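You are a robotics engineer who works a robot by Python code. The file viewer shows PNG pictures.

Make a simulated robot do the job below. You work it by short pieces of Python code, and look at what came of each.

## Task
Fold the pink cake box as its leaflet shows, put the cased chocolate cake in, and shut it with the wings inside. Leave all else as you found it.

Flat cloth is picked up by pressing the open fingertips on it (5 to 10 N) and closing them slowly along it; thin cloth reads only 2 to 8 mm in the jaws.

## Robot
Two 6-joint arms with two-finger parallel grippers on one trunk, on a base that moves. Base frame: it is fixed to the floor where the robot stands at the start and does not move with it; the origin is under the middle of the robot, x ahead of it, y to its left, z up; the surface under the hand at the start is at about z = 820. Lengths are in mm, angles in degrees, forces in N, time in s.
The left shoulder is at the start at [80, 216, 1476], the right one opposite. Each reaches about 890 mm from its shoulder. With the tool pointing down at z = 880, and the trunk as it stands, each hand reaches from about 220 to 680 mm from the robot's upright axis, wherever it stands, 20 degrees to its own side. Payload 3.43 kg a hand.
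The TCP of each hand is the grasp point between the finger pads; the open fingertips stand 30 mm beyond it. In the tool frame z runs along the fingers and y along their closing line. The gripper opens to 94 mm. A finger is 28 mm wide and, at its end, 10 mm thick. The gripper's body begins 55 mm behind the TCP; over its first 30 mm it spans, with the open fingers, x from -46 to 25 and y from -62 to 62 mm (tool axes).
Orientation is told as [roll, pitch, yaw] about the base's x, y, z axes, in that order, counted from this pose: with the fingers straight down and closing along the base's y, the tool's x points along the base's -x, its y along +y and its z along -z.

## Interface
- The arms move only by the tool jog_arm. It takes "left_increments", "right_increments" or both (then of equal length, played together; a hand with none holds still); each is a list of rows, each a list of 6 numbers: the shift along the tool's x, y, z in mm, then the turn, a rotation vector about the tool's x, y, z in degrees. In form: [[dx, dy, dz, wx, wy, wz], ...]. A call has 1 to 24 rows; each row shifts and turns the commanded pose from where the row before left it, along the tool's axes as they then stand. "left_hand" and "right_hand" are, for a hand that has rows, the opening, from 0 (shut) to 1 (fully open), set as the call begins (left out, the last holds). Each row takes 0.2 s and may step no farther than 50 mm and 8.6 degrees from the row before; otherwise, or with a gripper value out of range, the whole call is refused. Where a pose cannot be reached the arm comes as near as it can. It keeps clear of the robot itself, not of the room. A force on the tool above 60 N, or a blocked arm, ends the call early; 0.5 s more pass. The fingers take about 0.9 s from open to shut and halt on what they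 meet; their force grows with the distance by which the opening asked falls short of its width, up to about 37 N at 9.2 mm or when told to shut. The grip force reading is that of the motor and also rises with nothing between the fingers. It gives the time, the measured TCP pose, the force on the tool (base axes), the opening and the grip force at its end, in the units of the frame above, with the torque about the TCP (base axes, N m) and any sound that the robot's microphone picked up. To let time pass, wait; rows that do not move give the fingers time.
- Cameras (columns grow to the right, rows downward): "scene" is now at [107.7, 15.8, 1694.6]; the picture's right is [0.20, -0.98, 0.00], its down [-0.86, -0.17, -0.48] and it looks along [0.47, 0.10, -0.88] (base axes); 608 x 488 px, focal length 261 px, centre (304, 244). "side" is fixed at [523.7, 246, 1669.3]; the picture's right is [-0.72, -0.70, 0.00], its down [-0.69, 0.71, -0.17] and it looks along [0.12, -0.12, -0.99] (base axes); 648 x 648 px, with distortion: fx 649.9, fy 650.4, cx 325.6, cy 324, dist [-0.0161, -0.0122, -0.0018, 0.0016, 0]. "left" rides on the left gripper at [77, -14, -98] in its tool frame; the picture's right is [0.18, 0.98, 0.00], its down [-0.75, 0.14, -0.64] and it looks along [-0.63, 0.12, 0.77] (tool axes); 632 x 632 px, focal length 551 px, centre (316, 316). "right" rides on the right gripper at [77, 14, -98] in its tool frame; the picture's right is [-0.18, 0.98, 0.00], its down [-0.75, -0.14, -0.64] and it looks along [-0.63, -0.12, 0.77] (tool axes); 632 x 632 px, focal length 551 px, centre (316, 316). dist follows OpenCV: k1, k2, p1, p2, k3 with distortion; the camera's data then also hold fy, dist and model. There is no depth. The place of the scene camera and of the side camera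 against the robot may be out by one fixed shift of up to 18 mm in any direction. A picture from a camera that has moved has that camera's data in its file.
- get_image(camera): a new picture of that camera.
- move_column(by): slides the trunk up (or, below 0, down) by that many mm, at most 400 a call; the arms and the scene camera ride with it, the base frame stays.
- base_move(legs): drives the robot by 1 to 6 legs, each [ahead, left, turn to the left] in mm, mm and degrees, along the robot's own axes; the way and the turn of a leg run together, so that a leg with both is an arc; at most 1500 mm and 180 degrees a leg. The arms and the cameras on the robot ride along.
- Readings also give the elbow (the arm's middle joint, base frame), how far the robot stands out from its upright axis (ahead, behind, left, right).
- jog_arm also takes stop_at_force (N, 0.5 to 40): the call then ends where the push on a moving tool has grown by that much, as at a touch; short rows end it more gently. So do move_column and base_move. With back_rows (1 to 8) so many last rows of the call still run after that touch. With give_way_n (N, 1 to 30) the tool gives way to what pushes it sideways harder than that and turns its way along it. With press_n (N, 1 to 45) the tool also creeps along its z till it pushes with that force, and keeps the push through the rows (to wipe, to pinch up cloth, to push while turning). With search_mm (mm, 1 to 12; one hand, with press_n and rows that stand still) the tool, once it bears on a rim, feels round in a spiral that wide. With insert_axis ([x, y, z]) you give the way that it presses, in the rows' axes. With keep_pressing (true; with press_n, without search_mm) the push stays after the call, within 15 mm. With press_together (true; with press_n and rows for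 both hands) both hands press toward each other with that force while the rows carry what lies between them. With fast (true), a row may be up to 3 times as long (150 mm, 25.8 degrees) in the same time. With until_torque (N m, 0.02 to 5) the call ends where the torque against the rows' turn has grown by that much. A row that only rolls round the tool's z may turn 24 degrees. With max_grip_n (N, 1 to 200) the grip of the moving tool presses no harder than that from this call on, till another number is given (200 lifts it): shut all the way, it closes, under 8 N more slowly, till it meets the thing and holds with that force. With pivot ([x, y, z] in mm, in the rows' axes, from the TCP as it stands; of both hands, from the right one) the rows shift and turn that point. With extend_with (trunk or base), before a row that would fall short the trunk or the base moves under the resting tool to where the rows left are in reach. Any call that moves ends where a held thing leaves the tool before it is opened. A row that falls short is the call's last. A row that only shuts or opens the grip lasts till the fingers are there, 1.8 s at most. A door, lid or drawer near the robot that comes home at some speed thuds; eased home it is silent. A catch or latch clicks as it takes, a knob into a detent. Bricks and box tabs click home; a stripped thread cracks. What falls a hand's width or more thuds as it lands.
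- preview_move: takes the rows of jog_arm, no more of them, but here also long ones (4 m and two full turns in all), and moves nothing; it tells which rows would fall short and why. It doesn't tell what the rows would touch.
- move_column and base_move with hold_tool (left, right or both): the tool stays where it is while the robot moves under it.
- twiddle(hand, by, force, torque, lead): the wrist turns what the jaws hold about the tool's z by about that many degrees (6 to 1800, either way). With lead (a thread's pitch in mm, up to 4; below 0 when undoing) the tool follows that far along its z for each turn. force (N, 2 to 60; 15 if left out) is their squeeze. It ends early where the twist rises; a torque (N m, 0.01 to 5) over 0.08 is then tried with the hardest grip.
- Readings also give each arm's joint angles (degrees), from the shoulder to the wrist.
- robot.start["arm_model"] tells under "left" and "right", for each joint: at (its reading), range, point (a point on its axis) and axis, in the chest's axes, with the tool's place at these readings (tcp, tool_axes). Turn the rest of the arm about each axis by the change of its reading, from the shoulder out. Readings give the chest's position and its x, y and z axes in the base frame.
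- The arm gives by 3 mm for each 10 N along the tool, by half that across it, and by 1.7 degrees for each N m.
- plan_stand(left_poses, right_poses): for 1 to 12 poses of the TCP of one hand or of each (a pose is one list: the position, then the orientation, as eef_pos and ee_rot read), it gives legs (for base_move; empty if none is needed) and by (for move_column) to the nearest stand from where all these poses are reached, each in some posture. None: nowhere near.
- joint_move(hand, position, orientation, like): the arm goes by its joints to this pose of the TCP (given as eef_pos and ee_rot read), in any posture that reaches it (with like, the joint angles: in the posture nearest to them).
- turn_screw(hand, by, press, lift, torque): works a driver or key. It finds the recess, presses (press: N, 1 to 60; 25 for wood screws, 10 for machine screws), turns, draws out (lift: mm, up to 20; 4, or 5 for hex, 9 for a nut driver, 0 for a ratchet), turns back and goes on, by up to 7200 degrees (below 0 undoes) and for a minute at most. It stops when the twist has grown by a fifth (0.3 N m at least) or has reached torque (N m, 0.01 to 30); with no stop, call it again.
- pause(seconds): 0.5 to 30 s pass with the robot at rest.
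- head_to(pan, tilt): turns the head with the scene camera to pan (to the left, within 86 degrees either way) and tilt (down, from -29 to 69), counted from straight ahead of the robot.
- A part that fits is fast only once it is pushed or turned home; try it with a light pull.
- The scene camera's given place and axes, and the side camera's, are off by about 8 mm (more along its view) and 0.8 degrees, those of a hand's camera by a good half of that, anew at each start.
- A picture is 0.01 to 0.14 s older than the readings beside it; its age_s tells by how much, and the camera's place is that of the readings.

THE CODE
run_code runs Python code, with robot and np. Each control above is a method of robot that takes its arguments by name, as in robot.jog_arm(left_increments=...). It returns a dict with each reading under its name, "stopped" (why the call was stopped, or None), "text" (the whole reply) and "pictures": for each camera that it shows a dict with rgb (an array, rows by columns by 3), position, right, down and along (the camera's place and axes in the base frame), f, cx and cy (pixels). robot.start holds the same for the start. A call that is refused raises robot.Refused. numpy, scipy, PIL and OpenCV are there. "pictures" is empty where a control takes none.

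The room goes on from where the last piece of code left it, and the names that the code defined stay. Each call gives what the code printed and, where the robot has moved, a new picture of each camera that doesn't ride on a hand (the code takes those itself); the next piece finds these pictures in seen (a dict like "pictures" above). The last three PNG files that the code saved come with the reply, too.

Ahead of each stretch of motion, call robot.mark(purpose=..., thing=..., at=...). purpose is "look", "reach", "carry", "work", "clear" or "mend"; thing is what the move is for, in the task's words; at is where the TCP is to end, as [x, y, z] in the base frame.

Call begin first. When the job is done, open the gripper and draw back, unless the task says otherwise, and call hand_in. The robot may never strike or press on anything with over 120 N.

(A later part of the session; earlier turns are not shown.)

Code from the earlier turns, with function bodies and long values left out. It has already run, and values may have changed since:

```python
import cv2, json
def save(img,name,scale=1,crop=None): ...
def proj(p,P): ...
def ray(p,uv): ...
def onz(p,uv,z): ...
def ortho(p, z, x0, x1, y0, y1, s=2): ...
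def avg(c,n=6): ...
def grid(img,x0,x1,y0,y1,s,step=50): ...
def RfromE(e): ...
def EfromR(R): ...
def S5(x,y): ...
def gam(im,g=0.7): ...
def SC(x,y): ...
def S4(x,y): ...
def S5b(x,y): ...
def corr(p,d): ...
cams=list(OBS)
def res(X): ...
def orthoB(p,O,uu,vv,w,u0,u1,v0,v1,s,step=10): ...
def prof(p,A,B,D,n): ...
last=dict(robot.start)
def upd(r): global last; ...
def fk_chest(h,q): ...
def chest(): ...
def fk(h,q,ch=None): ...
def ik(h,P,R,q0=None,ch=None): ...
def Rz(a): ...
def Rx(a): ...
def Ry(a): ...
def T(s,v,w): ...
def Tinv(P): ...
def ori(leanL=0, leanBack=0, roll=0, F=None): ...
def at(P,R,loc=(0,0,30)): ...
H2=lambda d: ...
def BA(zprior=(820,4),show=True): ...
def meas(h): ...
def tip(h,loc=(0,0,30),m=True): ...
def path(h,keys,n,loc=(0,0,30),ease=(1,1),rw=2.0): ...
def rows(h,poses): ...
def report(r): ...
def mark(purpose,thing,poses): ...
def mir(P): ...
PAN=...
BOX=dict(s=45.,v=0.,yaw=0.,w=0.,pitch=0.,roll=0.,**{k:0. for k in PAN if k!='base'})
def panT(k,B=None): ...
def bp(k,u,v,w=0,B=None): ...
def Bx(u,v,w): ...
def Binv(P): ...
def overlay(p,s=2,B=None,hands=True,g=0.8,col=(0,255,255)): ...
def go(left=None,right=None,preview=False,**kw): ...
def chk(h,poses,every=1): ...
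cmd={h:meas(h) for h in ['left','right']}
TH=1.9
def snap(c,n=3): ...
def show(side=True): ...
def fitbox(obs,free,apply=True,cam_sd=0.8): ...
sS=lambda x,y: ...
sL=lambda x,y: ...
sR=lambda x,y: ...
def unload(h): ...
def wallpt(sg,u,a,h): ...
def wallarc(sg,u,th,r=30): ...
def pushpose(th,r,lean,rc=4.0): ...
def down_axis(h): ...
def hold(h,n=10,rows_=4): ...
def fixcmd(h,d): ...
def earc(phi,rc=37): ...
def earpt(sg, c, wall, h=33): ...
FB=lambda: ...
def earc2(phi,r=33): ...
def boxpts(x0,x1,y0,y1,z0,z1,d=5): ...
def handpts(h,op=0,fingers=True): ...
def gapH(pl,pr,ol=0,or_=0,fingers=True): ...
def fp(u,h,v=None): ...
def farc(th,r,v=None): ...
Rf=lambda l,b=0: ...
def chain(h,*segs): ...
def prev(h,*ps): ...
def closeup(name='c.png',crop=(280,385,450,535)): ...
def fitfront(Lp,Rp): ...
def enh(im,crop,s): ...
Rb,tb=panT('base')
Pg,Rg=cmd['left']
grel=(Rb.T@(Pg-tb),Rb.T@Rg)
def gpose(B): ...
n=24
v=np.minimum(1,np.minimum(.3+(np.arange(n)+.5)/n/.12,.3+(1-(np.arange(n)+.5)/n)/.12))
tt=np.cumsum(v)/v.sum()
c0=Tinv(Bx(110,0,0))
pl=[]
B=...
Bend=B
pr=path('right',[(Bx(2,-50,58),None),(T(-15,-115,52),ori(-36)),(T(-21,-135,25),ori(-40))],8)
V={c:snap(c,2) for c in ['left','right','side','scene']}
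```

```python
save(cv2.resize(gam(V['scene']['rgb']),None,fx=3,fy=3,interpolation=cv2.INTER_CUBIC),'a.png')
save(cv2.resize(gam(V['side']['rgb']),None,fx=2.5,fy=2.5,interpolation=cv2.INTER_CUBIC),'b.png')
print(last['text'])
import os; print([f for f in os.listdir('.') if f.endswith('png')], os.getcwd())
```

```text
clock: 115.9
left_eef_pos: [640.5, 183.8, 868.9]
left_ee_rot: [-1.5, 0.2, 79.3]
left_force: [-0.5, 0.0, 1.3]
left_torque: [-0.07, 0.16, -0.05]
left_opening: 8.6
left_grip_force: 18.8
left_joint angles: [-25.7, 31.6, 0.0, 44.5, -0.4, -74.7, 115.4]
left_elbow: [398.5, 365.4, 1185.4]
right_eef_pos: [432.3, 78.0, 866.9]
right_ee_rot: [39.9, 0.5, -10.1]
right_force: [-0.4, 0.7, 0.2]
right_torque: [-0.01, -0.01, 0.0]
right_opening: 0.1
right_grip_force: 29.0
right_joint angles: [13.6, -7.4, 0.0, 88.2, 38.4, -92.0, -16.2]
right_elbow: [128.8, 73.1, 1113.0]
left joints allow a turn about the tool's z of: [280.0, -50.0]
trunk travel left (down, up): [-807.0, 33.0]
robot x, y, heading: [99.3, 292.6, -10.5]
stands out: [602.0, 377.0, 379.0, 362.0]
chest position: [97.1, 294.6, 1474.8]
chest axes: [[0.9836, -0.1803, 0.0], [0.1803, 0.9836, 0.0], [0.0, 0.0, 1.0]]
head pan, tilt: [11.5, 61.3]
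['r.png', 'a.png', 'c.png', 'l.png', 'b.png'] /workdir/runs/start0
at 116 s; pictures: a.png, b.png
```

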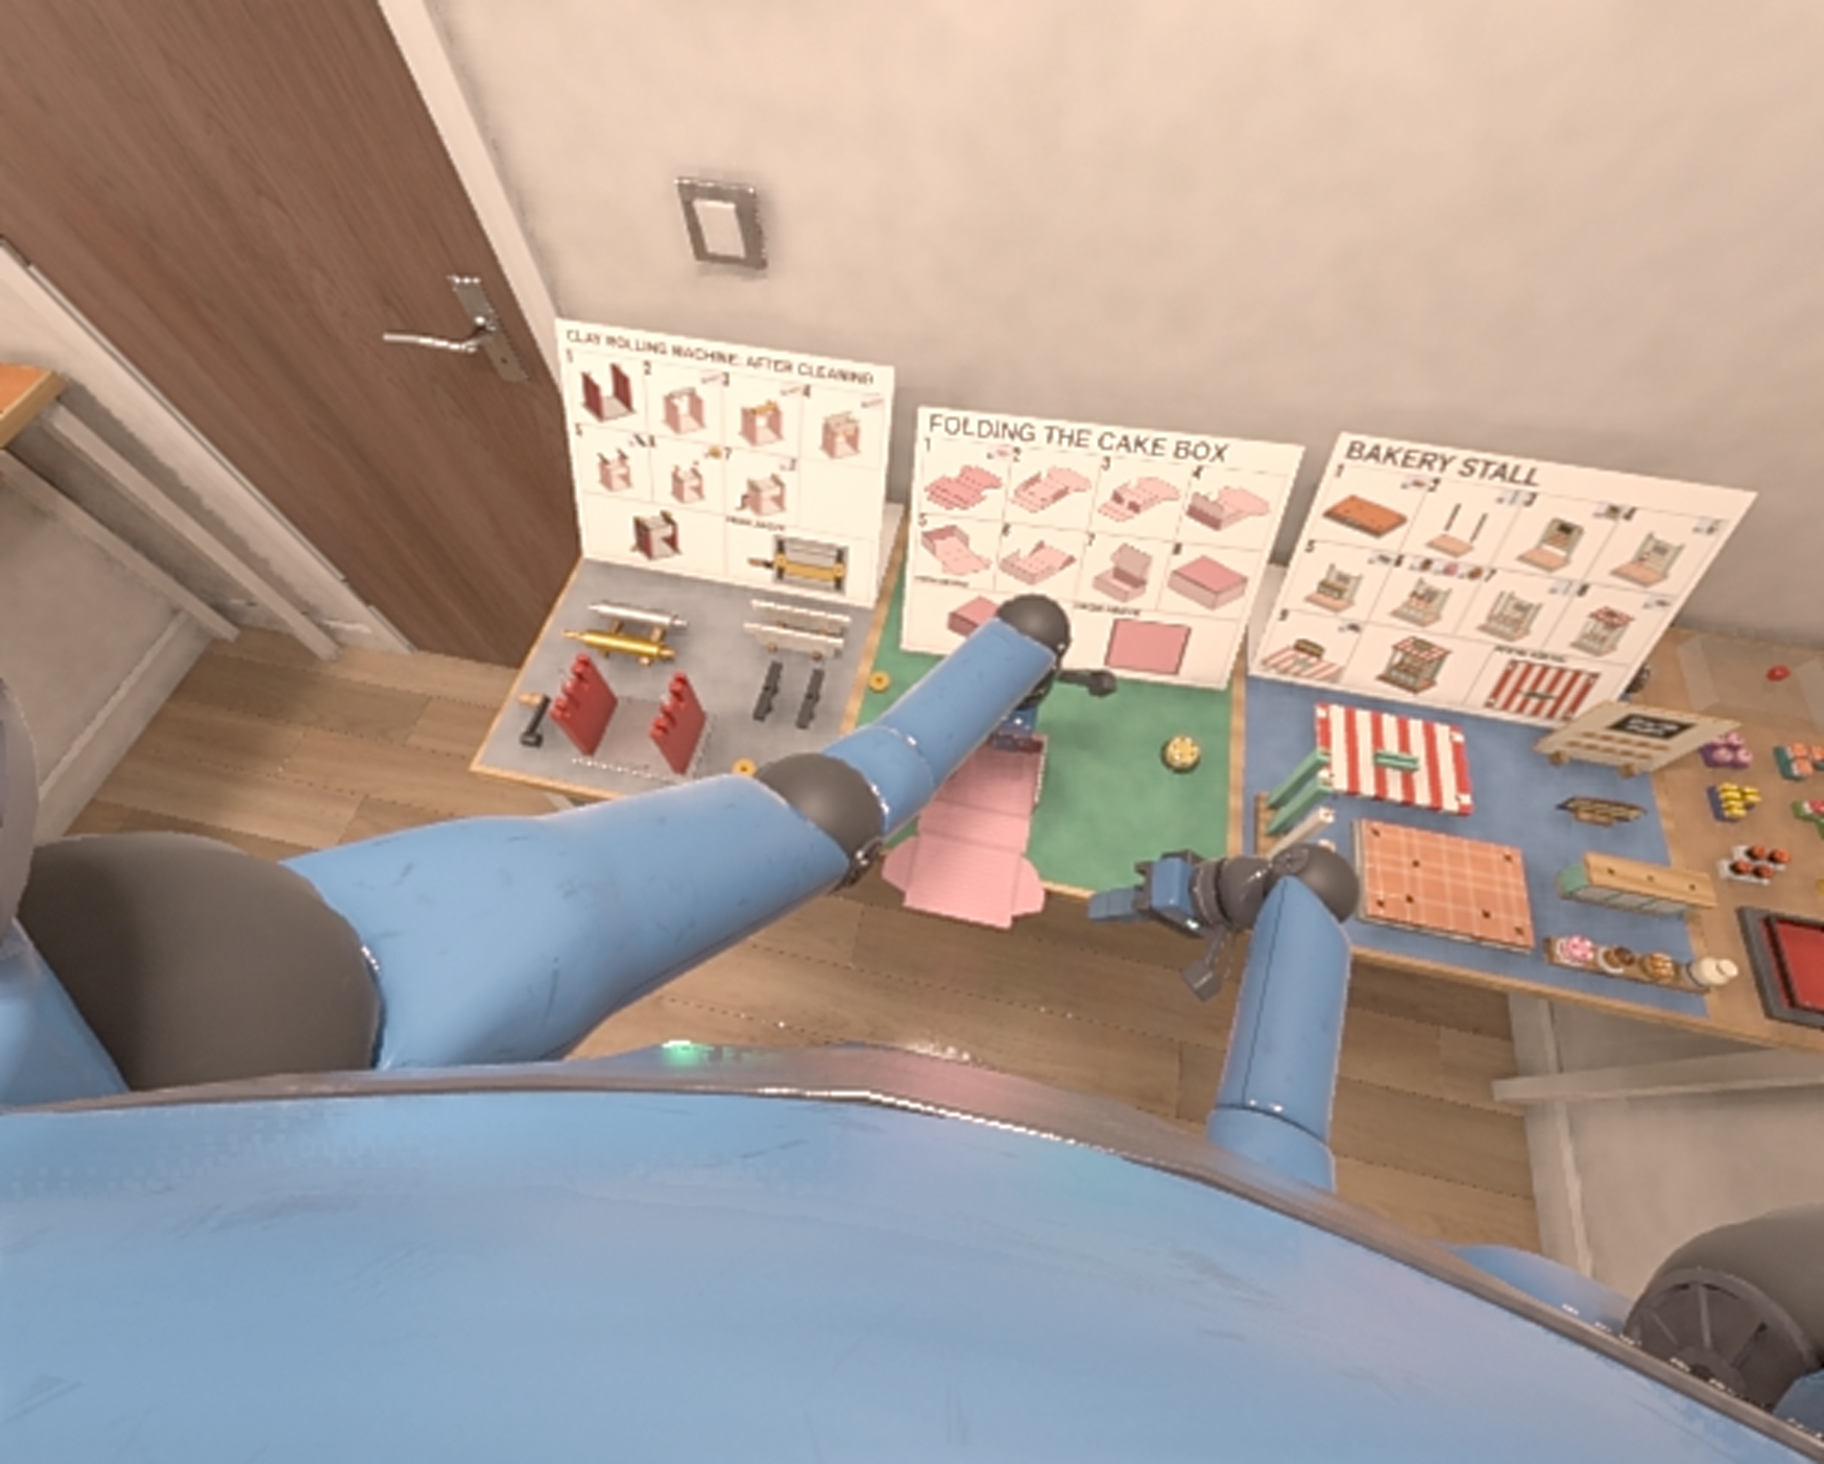

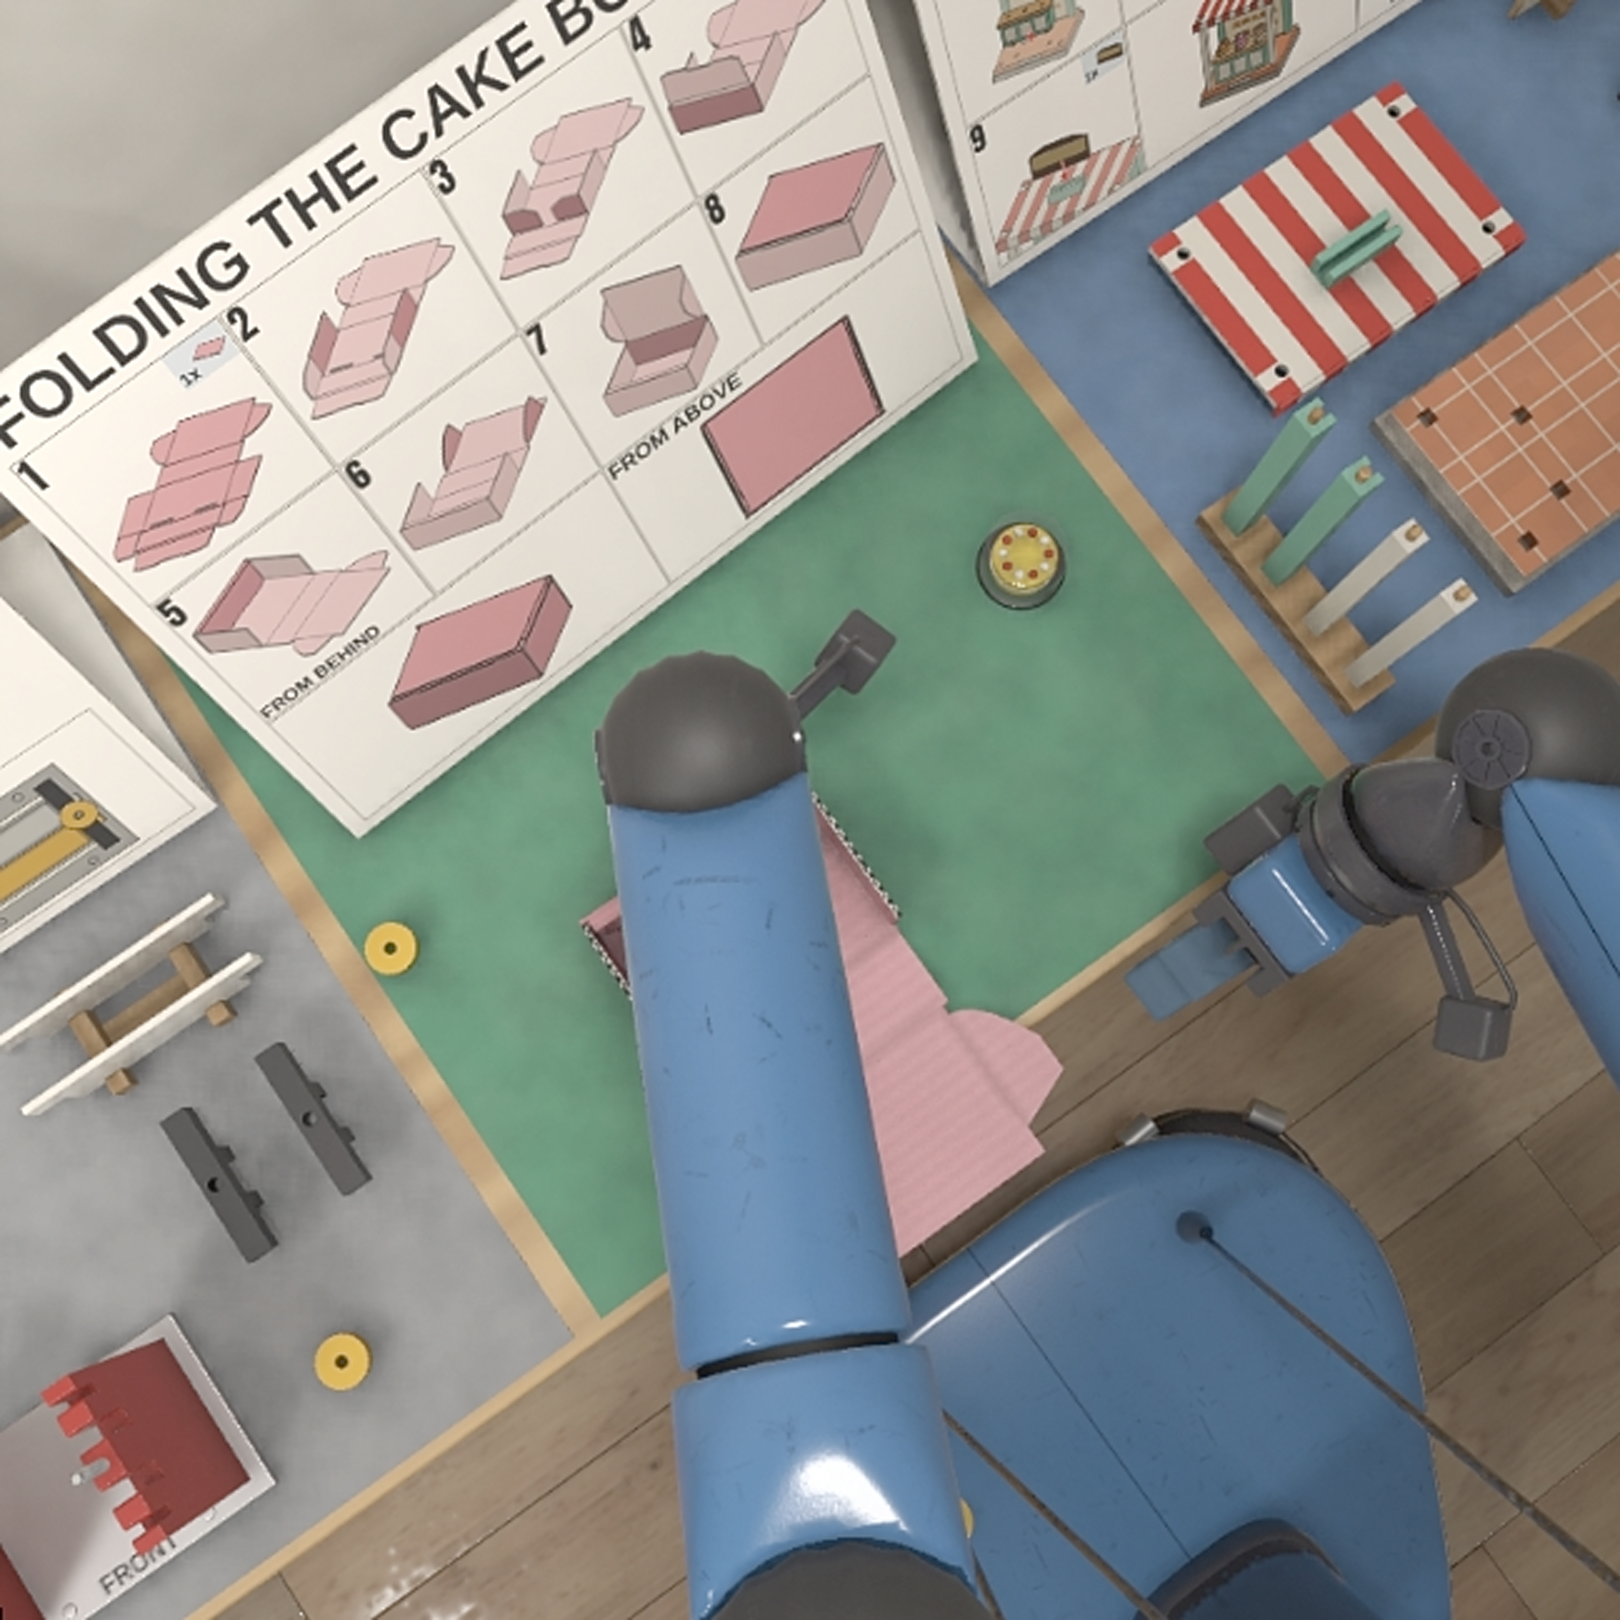

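```python
def wingtip(sg,th,lean=40,r=25,s=-21,drop=0):
    # sg=-1: wing on the table's right, +1: on its left; tip centre for fold angle th
    l=np.radians(lean); t=np.radians(th)
    if th<90-lean:
        E=32.2*np.array([np.cos(t),np.sin(t)])+np.array([np.sin(t),-np.cos(t)])
        a,h=E-(36.2-r)*np.array([np.sin(l),np.cos(l)])+10*np.array([np.cos(l),-np.sin(l)])
    else: a,h=pushpose(th,r,lean)
    return Bx(BOX['s']-s,-sg*(59.8+a),TH/2+h-drop)
for th in range(0,101,10): print(th,Tinv(wingtip(-1,th)))
Ph=T(19,-12,5)
pl=[cmd['left']]*3+path('left',[(T(166.8,-10,46),None),(T(150,-10,62),ori(0,0,82)),(T(60,-11,50),ori(0,0,22)),(T(21,-12,20),ori(0,0,1)),(Ph,ori(0,0,0))],21)
pr=[cmd['right']]*10+path('right',[(T(-21,-104,-14),None),(wingtip(-1,0,drop=5),None)],14)
print([gapH(a,b,19,0) for a,b in zip(pl,pr)])
go(pl,pr,preview=True)
print(gapH(pl[-1],at(wingtip(-1,100),ori(-40)),19,0))
chk('left',pl,6)
```

```text
0 [-21.   -82.46 -15.06]
10 [-21.   -82.15  -9.45]
20 [-21.   -80.86  -3.98]
30 [-21.   -78.65   1.18]
40 [-21.   -75.57   5.87]
50 [-21.   -71.69  10.  ]
60 [-21.   -68.61  13.2 ]
70 [-21.   -65.03  15.83]
80 [-21.   -61.04  17.79]
90 [-21.   -56.78  19.03]
100 [-21.   -52.36  19.51]
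[149.8, 149.8, 149.8, 150.5, 151.8, 153.9, 156.8, 149.1, 136.2, 122.9, 111.9, 103.1, 98.3, 90.7, 87.2, 89.4, 94.1, 97.6, 87.5, 75.4, 65.6, 57.7, 51.8, 48.6]
left_increments 24 max 15.5 6.9
right_increments 24 max 6.9 0.0
every row is in reach
13.7
left 0 [167. -10.  17.] [-26.  32.   0.  44.  -1. -74. 116.] 0.0
left 6 [167. -10.  46.] [-26.  30.   0.  53.  -1. -82. 115.] 0.0
left 12 [106. -10.  59.] [-28.  19.   0.  72.   0. -91.  81.] 0.0
left 18 [ 40. -11.  41.] [-33.  10.   0.  82.   0. -92.  46.] 0.0
left 23 [ 19. -12.   5.] [-35.   8.   0.  78.   0. -86.  35.] 0.0
at 116 s; pictures: scene, side
```

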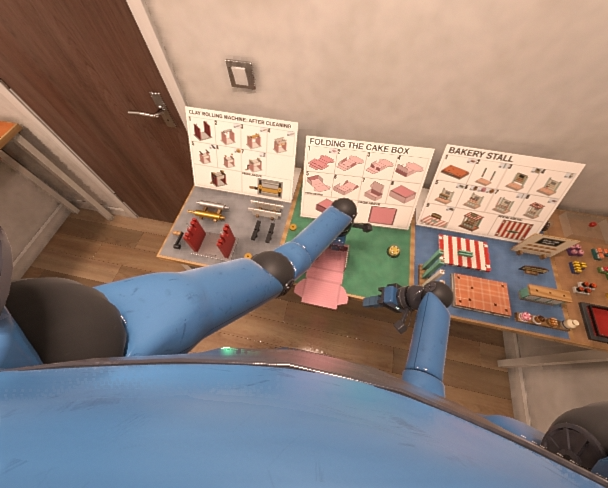

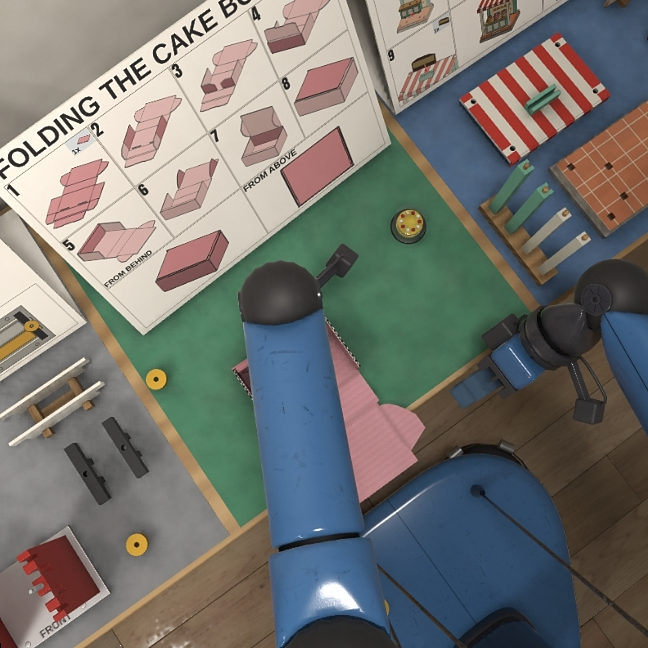

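```python
Ph=T(19.5,-9,4.5)
pl=[cmd['left']]*3+path('left',[(T(166.8,-10,46),None),(T(150,-10,62),ori(0,0,82)),(T(60,-9.5,50),ori(0,0,22)),(T(21,-9,20),ori(0,0,1)),(Ph,ori(0,0,0))],21)
pr=[cmd['right']]*10+path('right',[(T(-21,-105,-13),None),(wingtip(-1,0,drop=3),None)],14)
mark('reach','lid and right wing of the pink cake box',pl)
r=go(pl,pr,left_hand=0.2)
V={c:snap(c,2) for c in ['left','right','side','scene']}; show()
```

```text
t 121.5 stopped: None
  left tip [18.6  -9.28  4.47] err [-0.9  -0.28 -0.03] F [0.57 0.21 0.2 ] M [-0.    0.01  0.  ] open 18.5 0.0
  right tip [-21.63 -82.27 -21.38] err [-0.63  0.19 -3.33] F [ 0.67 -0.89  0.2 ] M [-0.01 -0.07 -0.03] open 0.1 29.0
  > left joints allow a turn about the tool's z of: [200.0, -130.0]
  > right joints allow a turn about the tool's z of: [180.0, -150.0]
  > trunk travel left (down, up): [-807.0, 33.0]
at 122 s; pictures: scene, side, a.png, b.png
```

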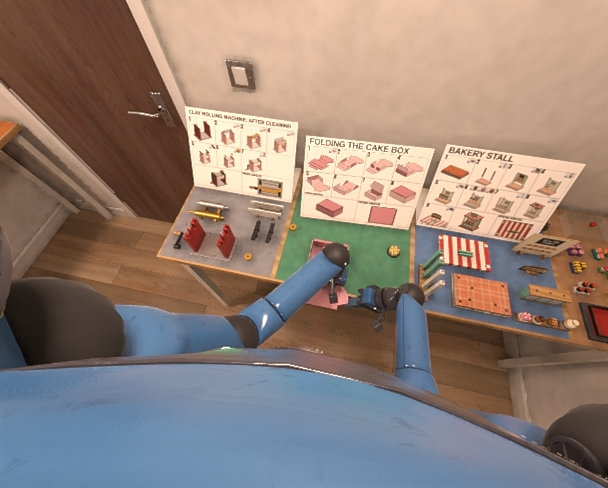

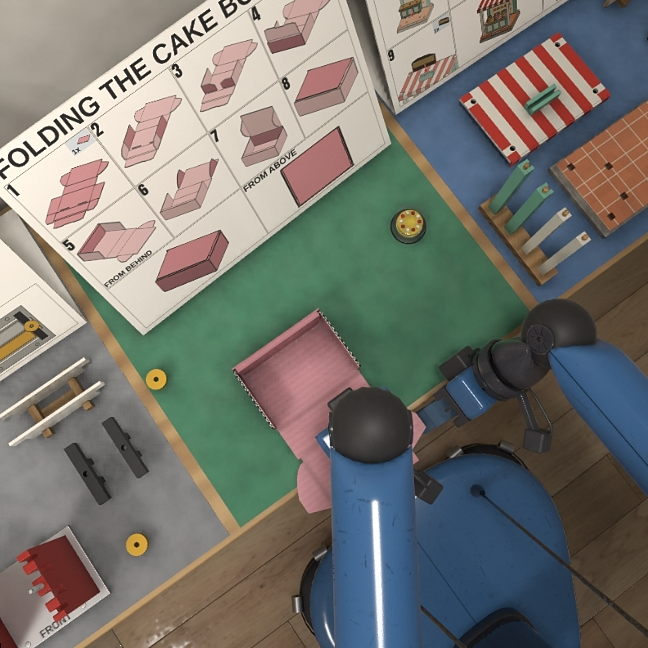

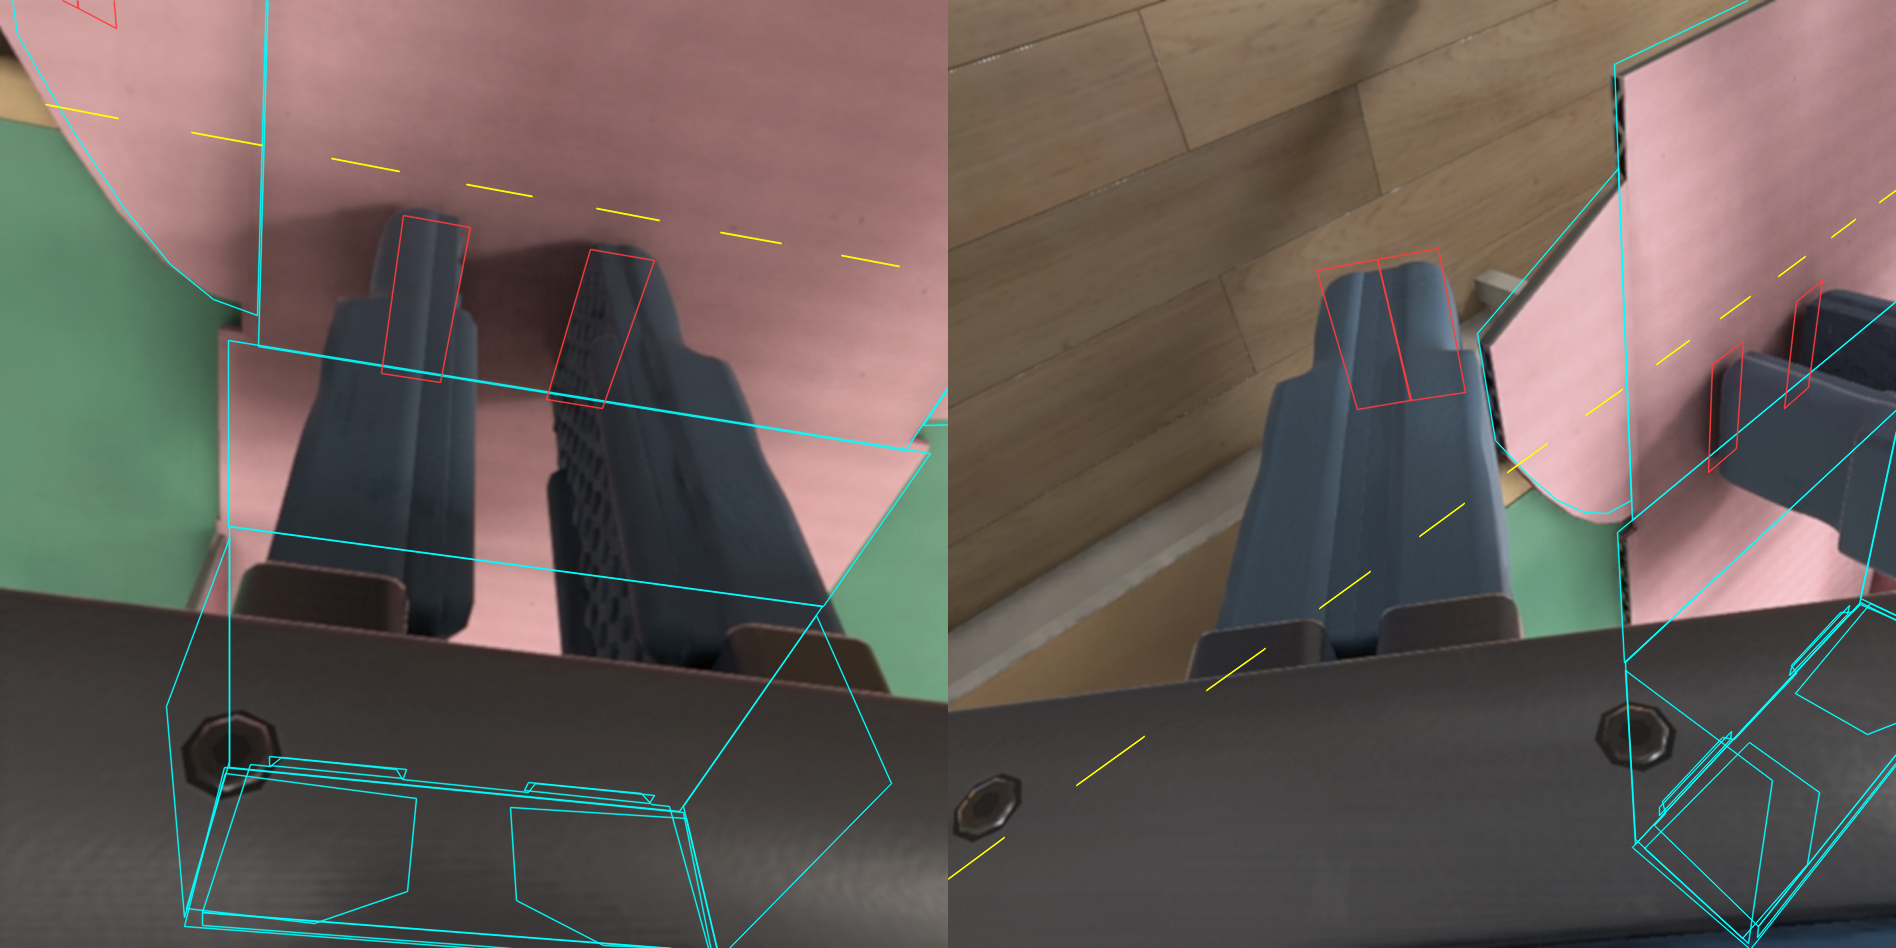

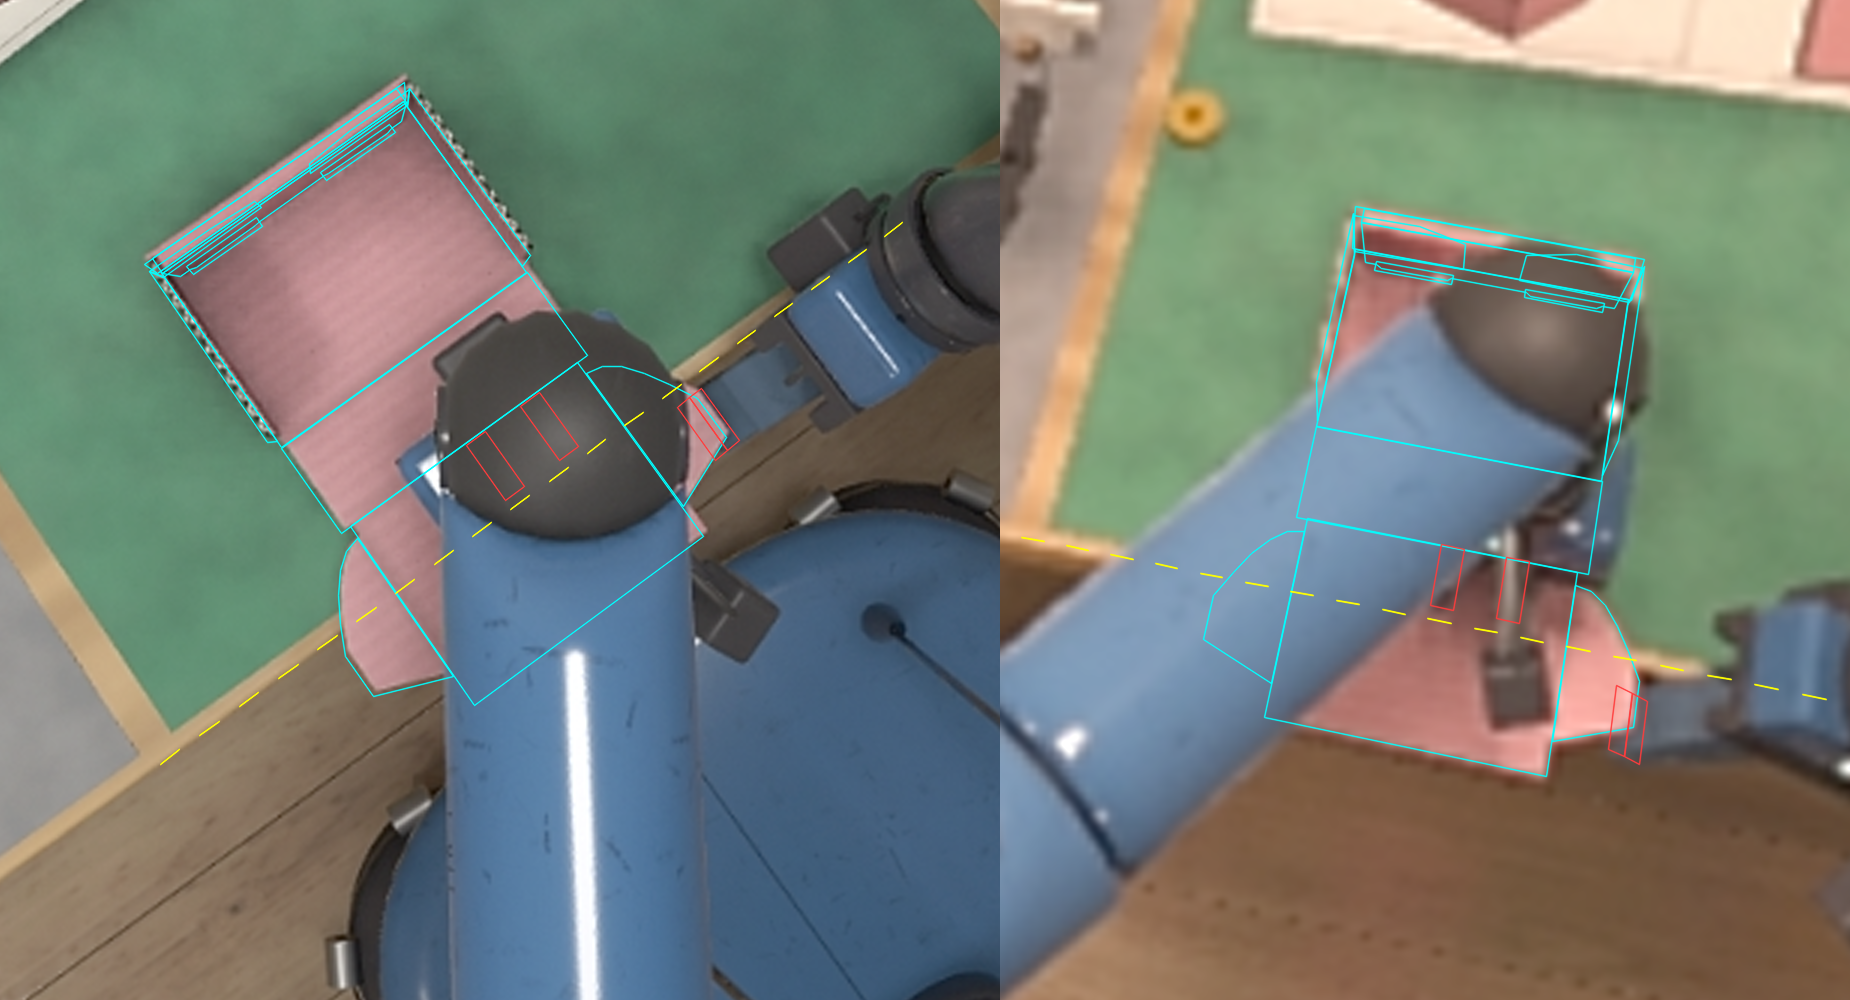

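```python
BOX['s']=167.2
fixcmd('right',(-0.6,0.2,-2.5))
mark('work','right wing of the pink cake box',[at(wingtip(-1,100),ori(-40))])
hold('left',13,4)
pr=path('right',[(wingtip(-1,th),None) for th in range(0,101,10)],14)
r=go(right=pr)
BOX['wingL']=100
V={c:snap(c,2) for c in ['left','right','side','scene']}; show()
```

```text
t 122.5 stopped: None
  left tip [18.4  -8.93  2.7 ] err [0. 0. 0.] F [-3.29  3.57 13.7 ] M [0.09 0.08 0.03] open 18.5 0.1
  right tip [-22.18 -82.17 -20.72] err [-0.58  0.1  -0.17] F [ 0.14 -0.79 -0.4 ] M [ 0.05  0.02 -0.02] open 0.1 29.2
  > left_mean force: [-1.07, 2.07, 10.59]
  > left_still pressing with: 13
  > right_mean force: [-0.02, 0.12, 0.4]
  > left joints allow a turn about the tool's z of: [200.0, -130.0]
  > trunk travel left (down, up): [-807.0, 33.0]
t 125.6 stopped: None
  left tip [18.39 -9.04  2.67] err [-1.11 -0.04  4.08] F [-2.33  2.73 12.4 ] M [ 0.04  0.05 -0.02] open 18.5 0.1
  right tip [-21.86 -53.05  20.43] err [-0.86 -0.69  0.92] F [ 0.91 -2.78 -1.5 ] M [-0.12  0.02 -0.02] open 0.1 28.6
  > left_still pressing with: 13
  > right joints allow a turn about the tool's z of: [170.0, -160.0]
  > trunk travel left (down, up): [-807.0, 33.0]
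at 126 s; pictures: scene, side, a.png, b.png
```

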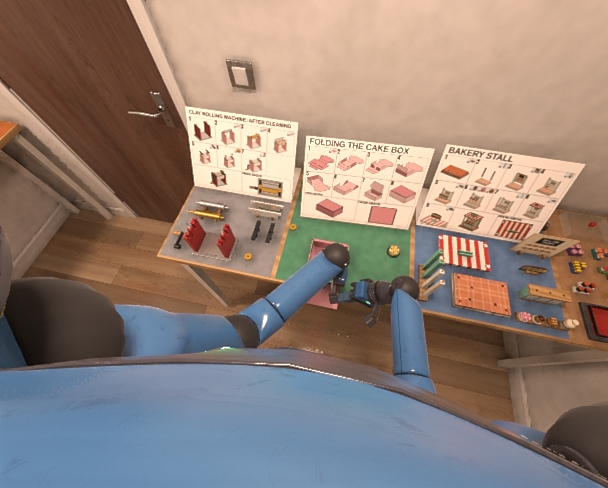

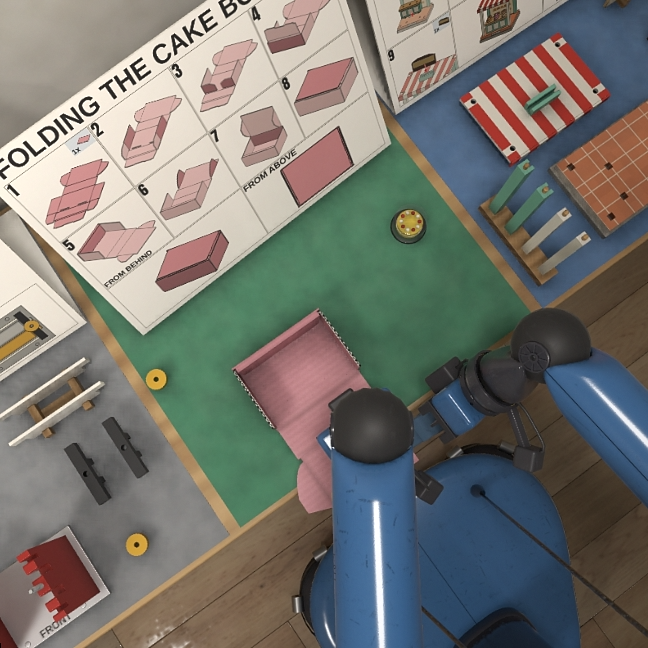

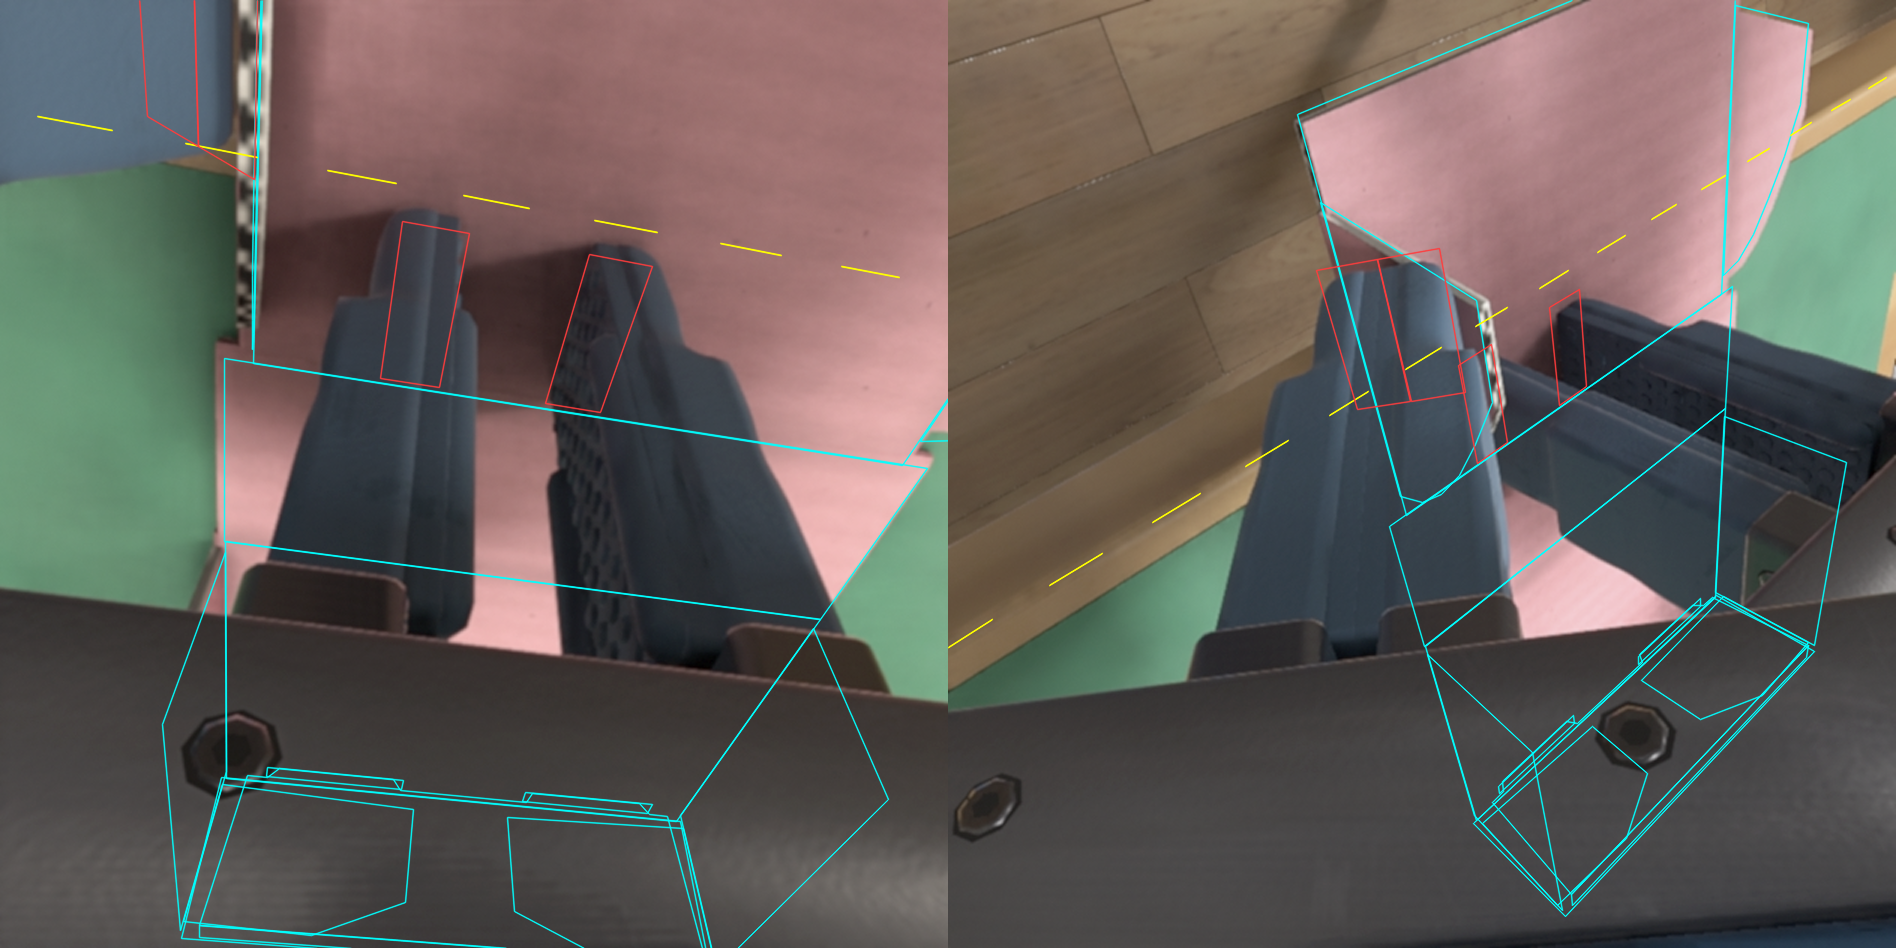

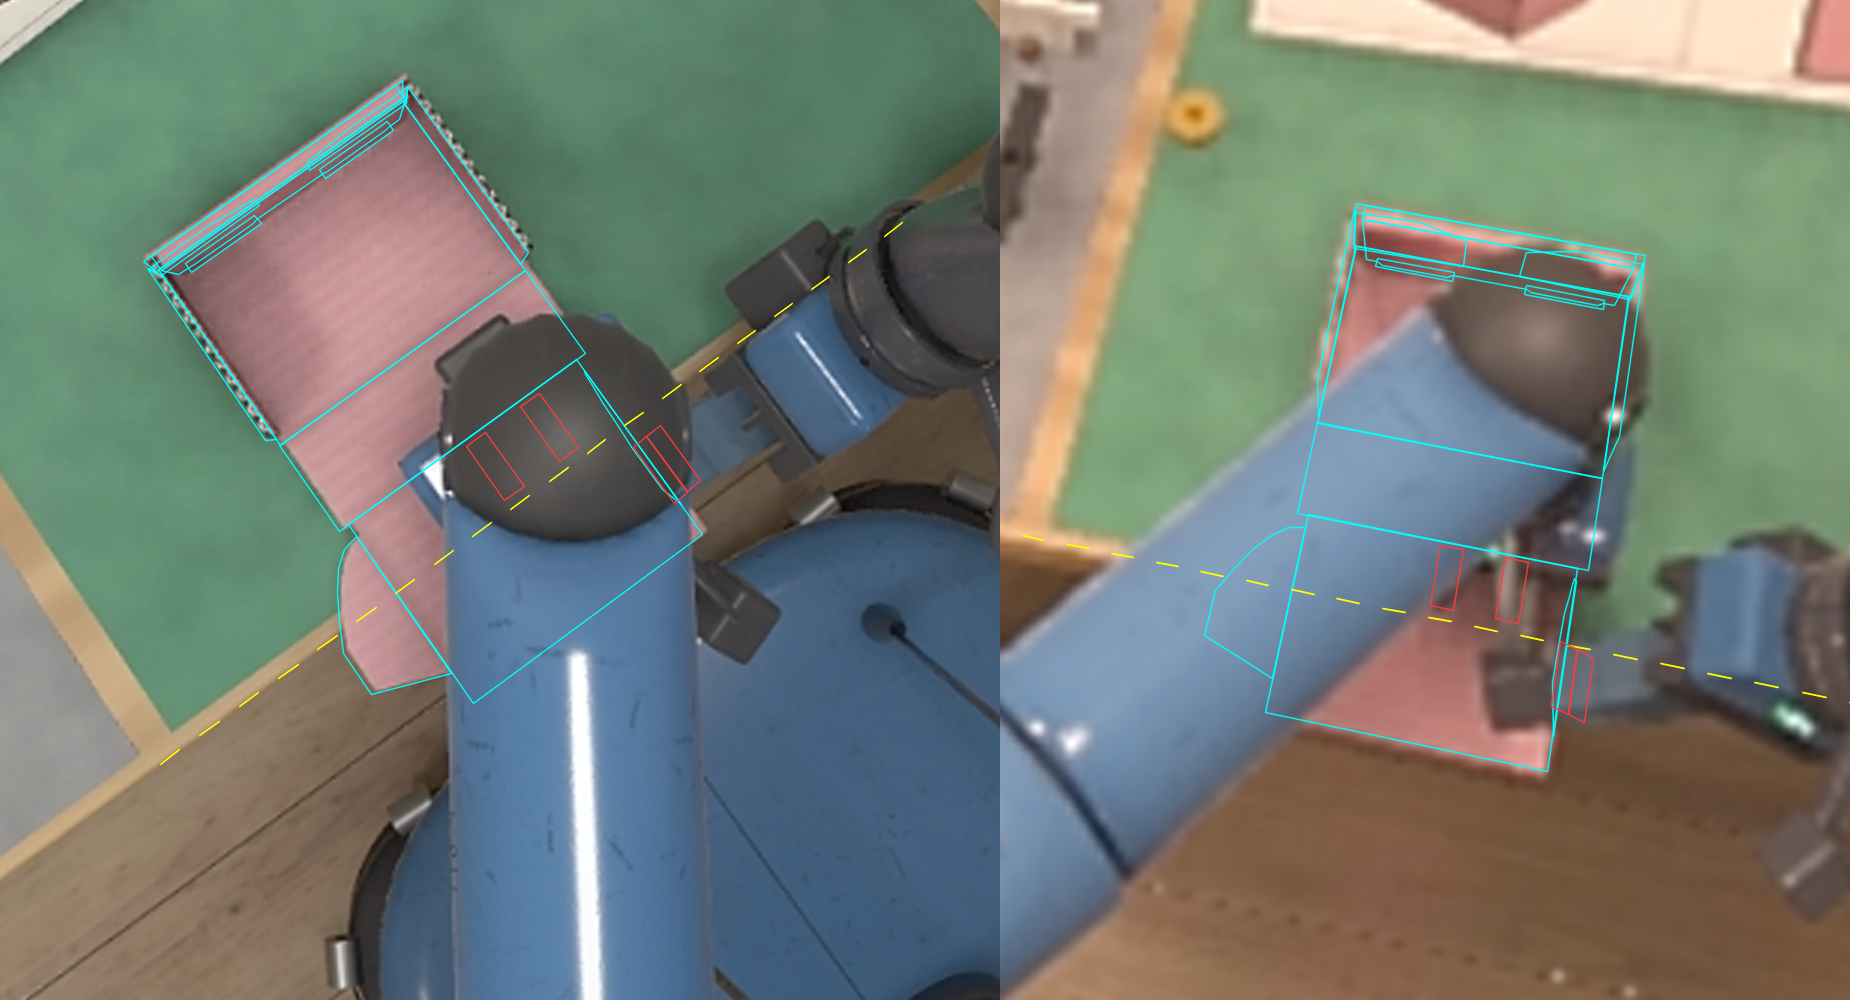

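```python
oL=np.array([0,-9.25,30.])   # left hand stays 18.5 open: its upper finger does the work
RL40=ori(40)
def Lw(P): return P-RL40@np.array([0,-9.25,0])
pr=path('right',[(T(-21,-62,20.5),None),(T(-21,-74,23),None),(T(-18,-73,39),ori(-37)),(T(-6,-45,49),ori(-26)),(T(15,18,36),ori(-5)),(T(20.5,34,16),ori(0)),(T(20.5,34.5,4.5),ori(0))],24)
P0=Tinv(tip('left',m=False))
pl=[cmd['left']]*4+path('left',[(T(P0[0],P0[1]+1,14),None),(T(8,40,28),ori(14)),(T(-16,112,20),ori(35)),(T(-20,130,-14),ori(40)),(Lw(wingtip(1,0,drop=5,s=-20)),ori(40))],20)
print([gapH(a,b,19,0) for a,b in zip(pl,pr)])
go(pl,pr,preview=True)
print(gapH(at(Lw(wingtip(1,100,s=-20)),RL40),pr[-1],19,0))
for p in pl[12:]: print(Tinv(p[0]+p[1]@np.array([0,-19.25,30])).round(1),Tinv(p[0]+p[1]@np.array([0,19.25,30])).round(1))
def lowtab(h,pose,op):
    Q=np.array([Tinv(q) for q in handpts(h,op)@pose[1].T+pose[0]]); Q=Q[Q[:,0]>-2]
    return Q[Q[:,2].argmin()].round(1)
print(lowtab('left',pl[-1],19), lowtab('left',pl[-5],19))
chk('left',pl,6)
```

```text
[17.3, 20.1, 24.6, 32.0, 34.5, 33.6, 31.9, 30.7, 34.0, 40.9, 48.3, 53.6, 57.5, 61.4, 65.3, 68.5, 70.7, 72.6, 74.6, 75.9, 73.0, 65.8, 58.9, 54.7]
left_increments 24 max 17.3 3.4
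right_increments 24 max 12.2 3.1
every row is in reach
18.8
[ 0.4 45.8 33.9] [ 0.4 81.8 20.5]
[-4.3 59.4 34. ] [-4.3 94.6 18.4]
[-8.8 72.5 33.6] [ -8.8 106.7  15.9]
[-12.7  84.4  32.7] [-12.7 117.5  13. ]
[-15.6  94.4  31.4] [-15.6 126.2   9.7]
[-17.4 102.6  26. ] [-17.4 133.7   3.2]
[-19.  110.3  13.5] [-19.  140.6 -10.1]
[-19.9 114.9   1.1] [-19.9 144.6 -23.4]
[-20.  113.1  -5.7] [-20.  142.6 -30.4]
[-20.  105.9  -9.9] [-20.  135.4 -34.7]
[-20.   99.  -12.4] [-20.  128.5 -37.2]
[-20.   94.8 -13.6] [-20.  124.3 -38.4]
[  5.  194.8  13.4] [  5.1 214.6  29. ]
left 0 [20. -9. -1.] [-34.   8.   0.  76.   0. -84.  34.] 0.0
left 6 [19. -8. 15.] [-34.   7.   0.  80.   0. -87.  34.] 0.0
left 12 [ 0. 64. 27.] [-13.  -6.   0.  94.  20. -84.  12.] 0.0
left 18 [-19. 125.   2.] [ 10.  -7.   0.  85.  37. -87. -16.] 0.0
left 23 [-20. 110. -26.] [  9.  -5.   0.  76.  40. -81. -19.] 0.0
at 126 s; pictures: scene, side
```

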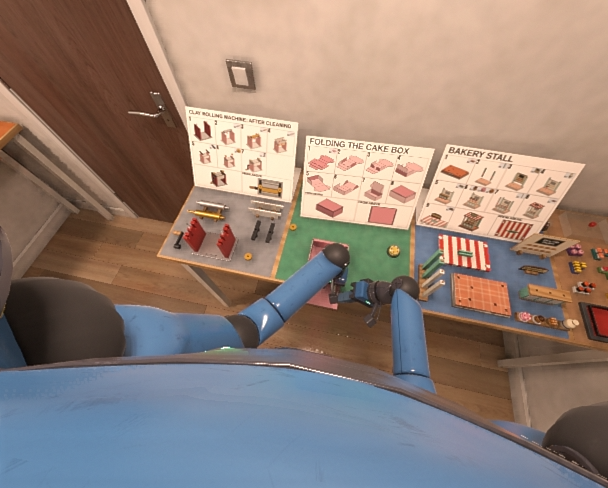

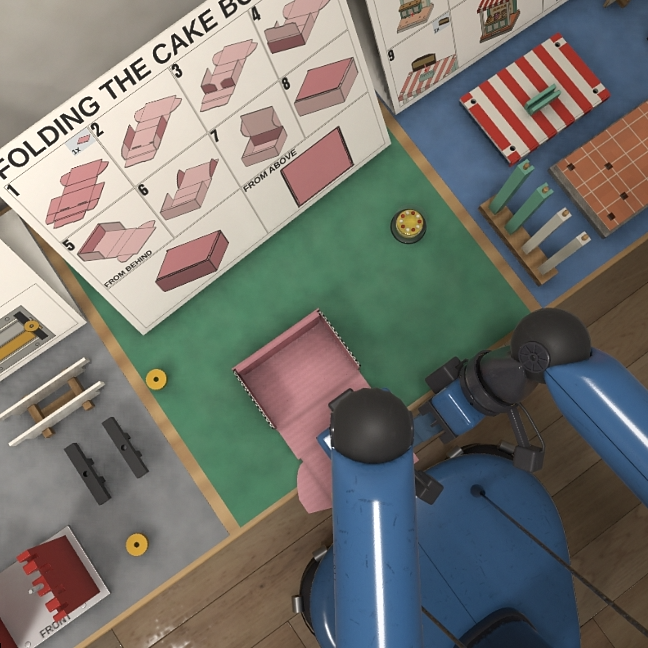

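```python
pl=[cmd['left']]*4+path('left',[(T(P0[0],P0[1]+1,14),None),(T(4,40,28),ori(14)),(T(-20.5,112,21),ori(35)),(T(-21,130,-13),ori(40)),(Lw(wingtip(1,0,drop=4,s=-20.5)),ori(40))],20)
mark('reach','lid and left wing of the pink cake box',pl)
r=go(pl,pr)
BOX['wingL']=52
V={c:snap(c,2) for c in ['left','right','side','scene']}; show()
```

```text
t 130.7 stopped: None
  left tip [-18.95 110.51 -26.71] err [ 1.55  0.96 -1.71] F [-0.26 -0.25 -0.3 ] M [ 0.   -0.02  0.01] open 18.5 0.0
  right tip [20.55 35.41  3.09] err [ 0.05  0.91 -1.41] F [0.55 0.3  0.4 ] M [-0.02 -0.02  0.  ] open 0.1 28.9
  > left joints allow a turn about the tool's z of: [150.0, -190.0]
  > right joints allow a turn about the tool's z of: [130.0, -210.0]
  > trunk travel left (down, up): [-807.0, 33.0]
at 131 s; pictures: scene, side, a.png, b.png
```

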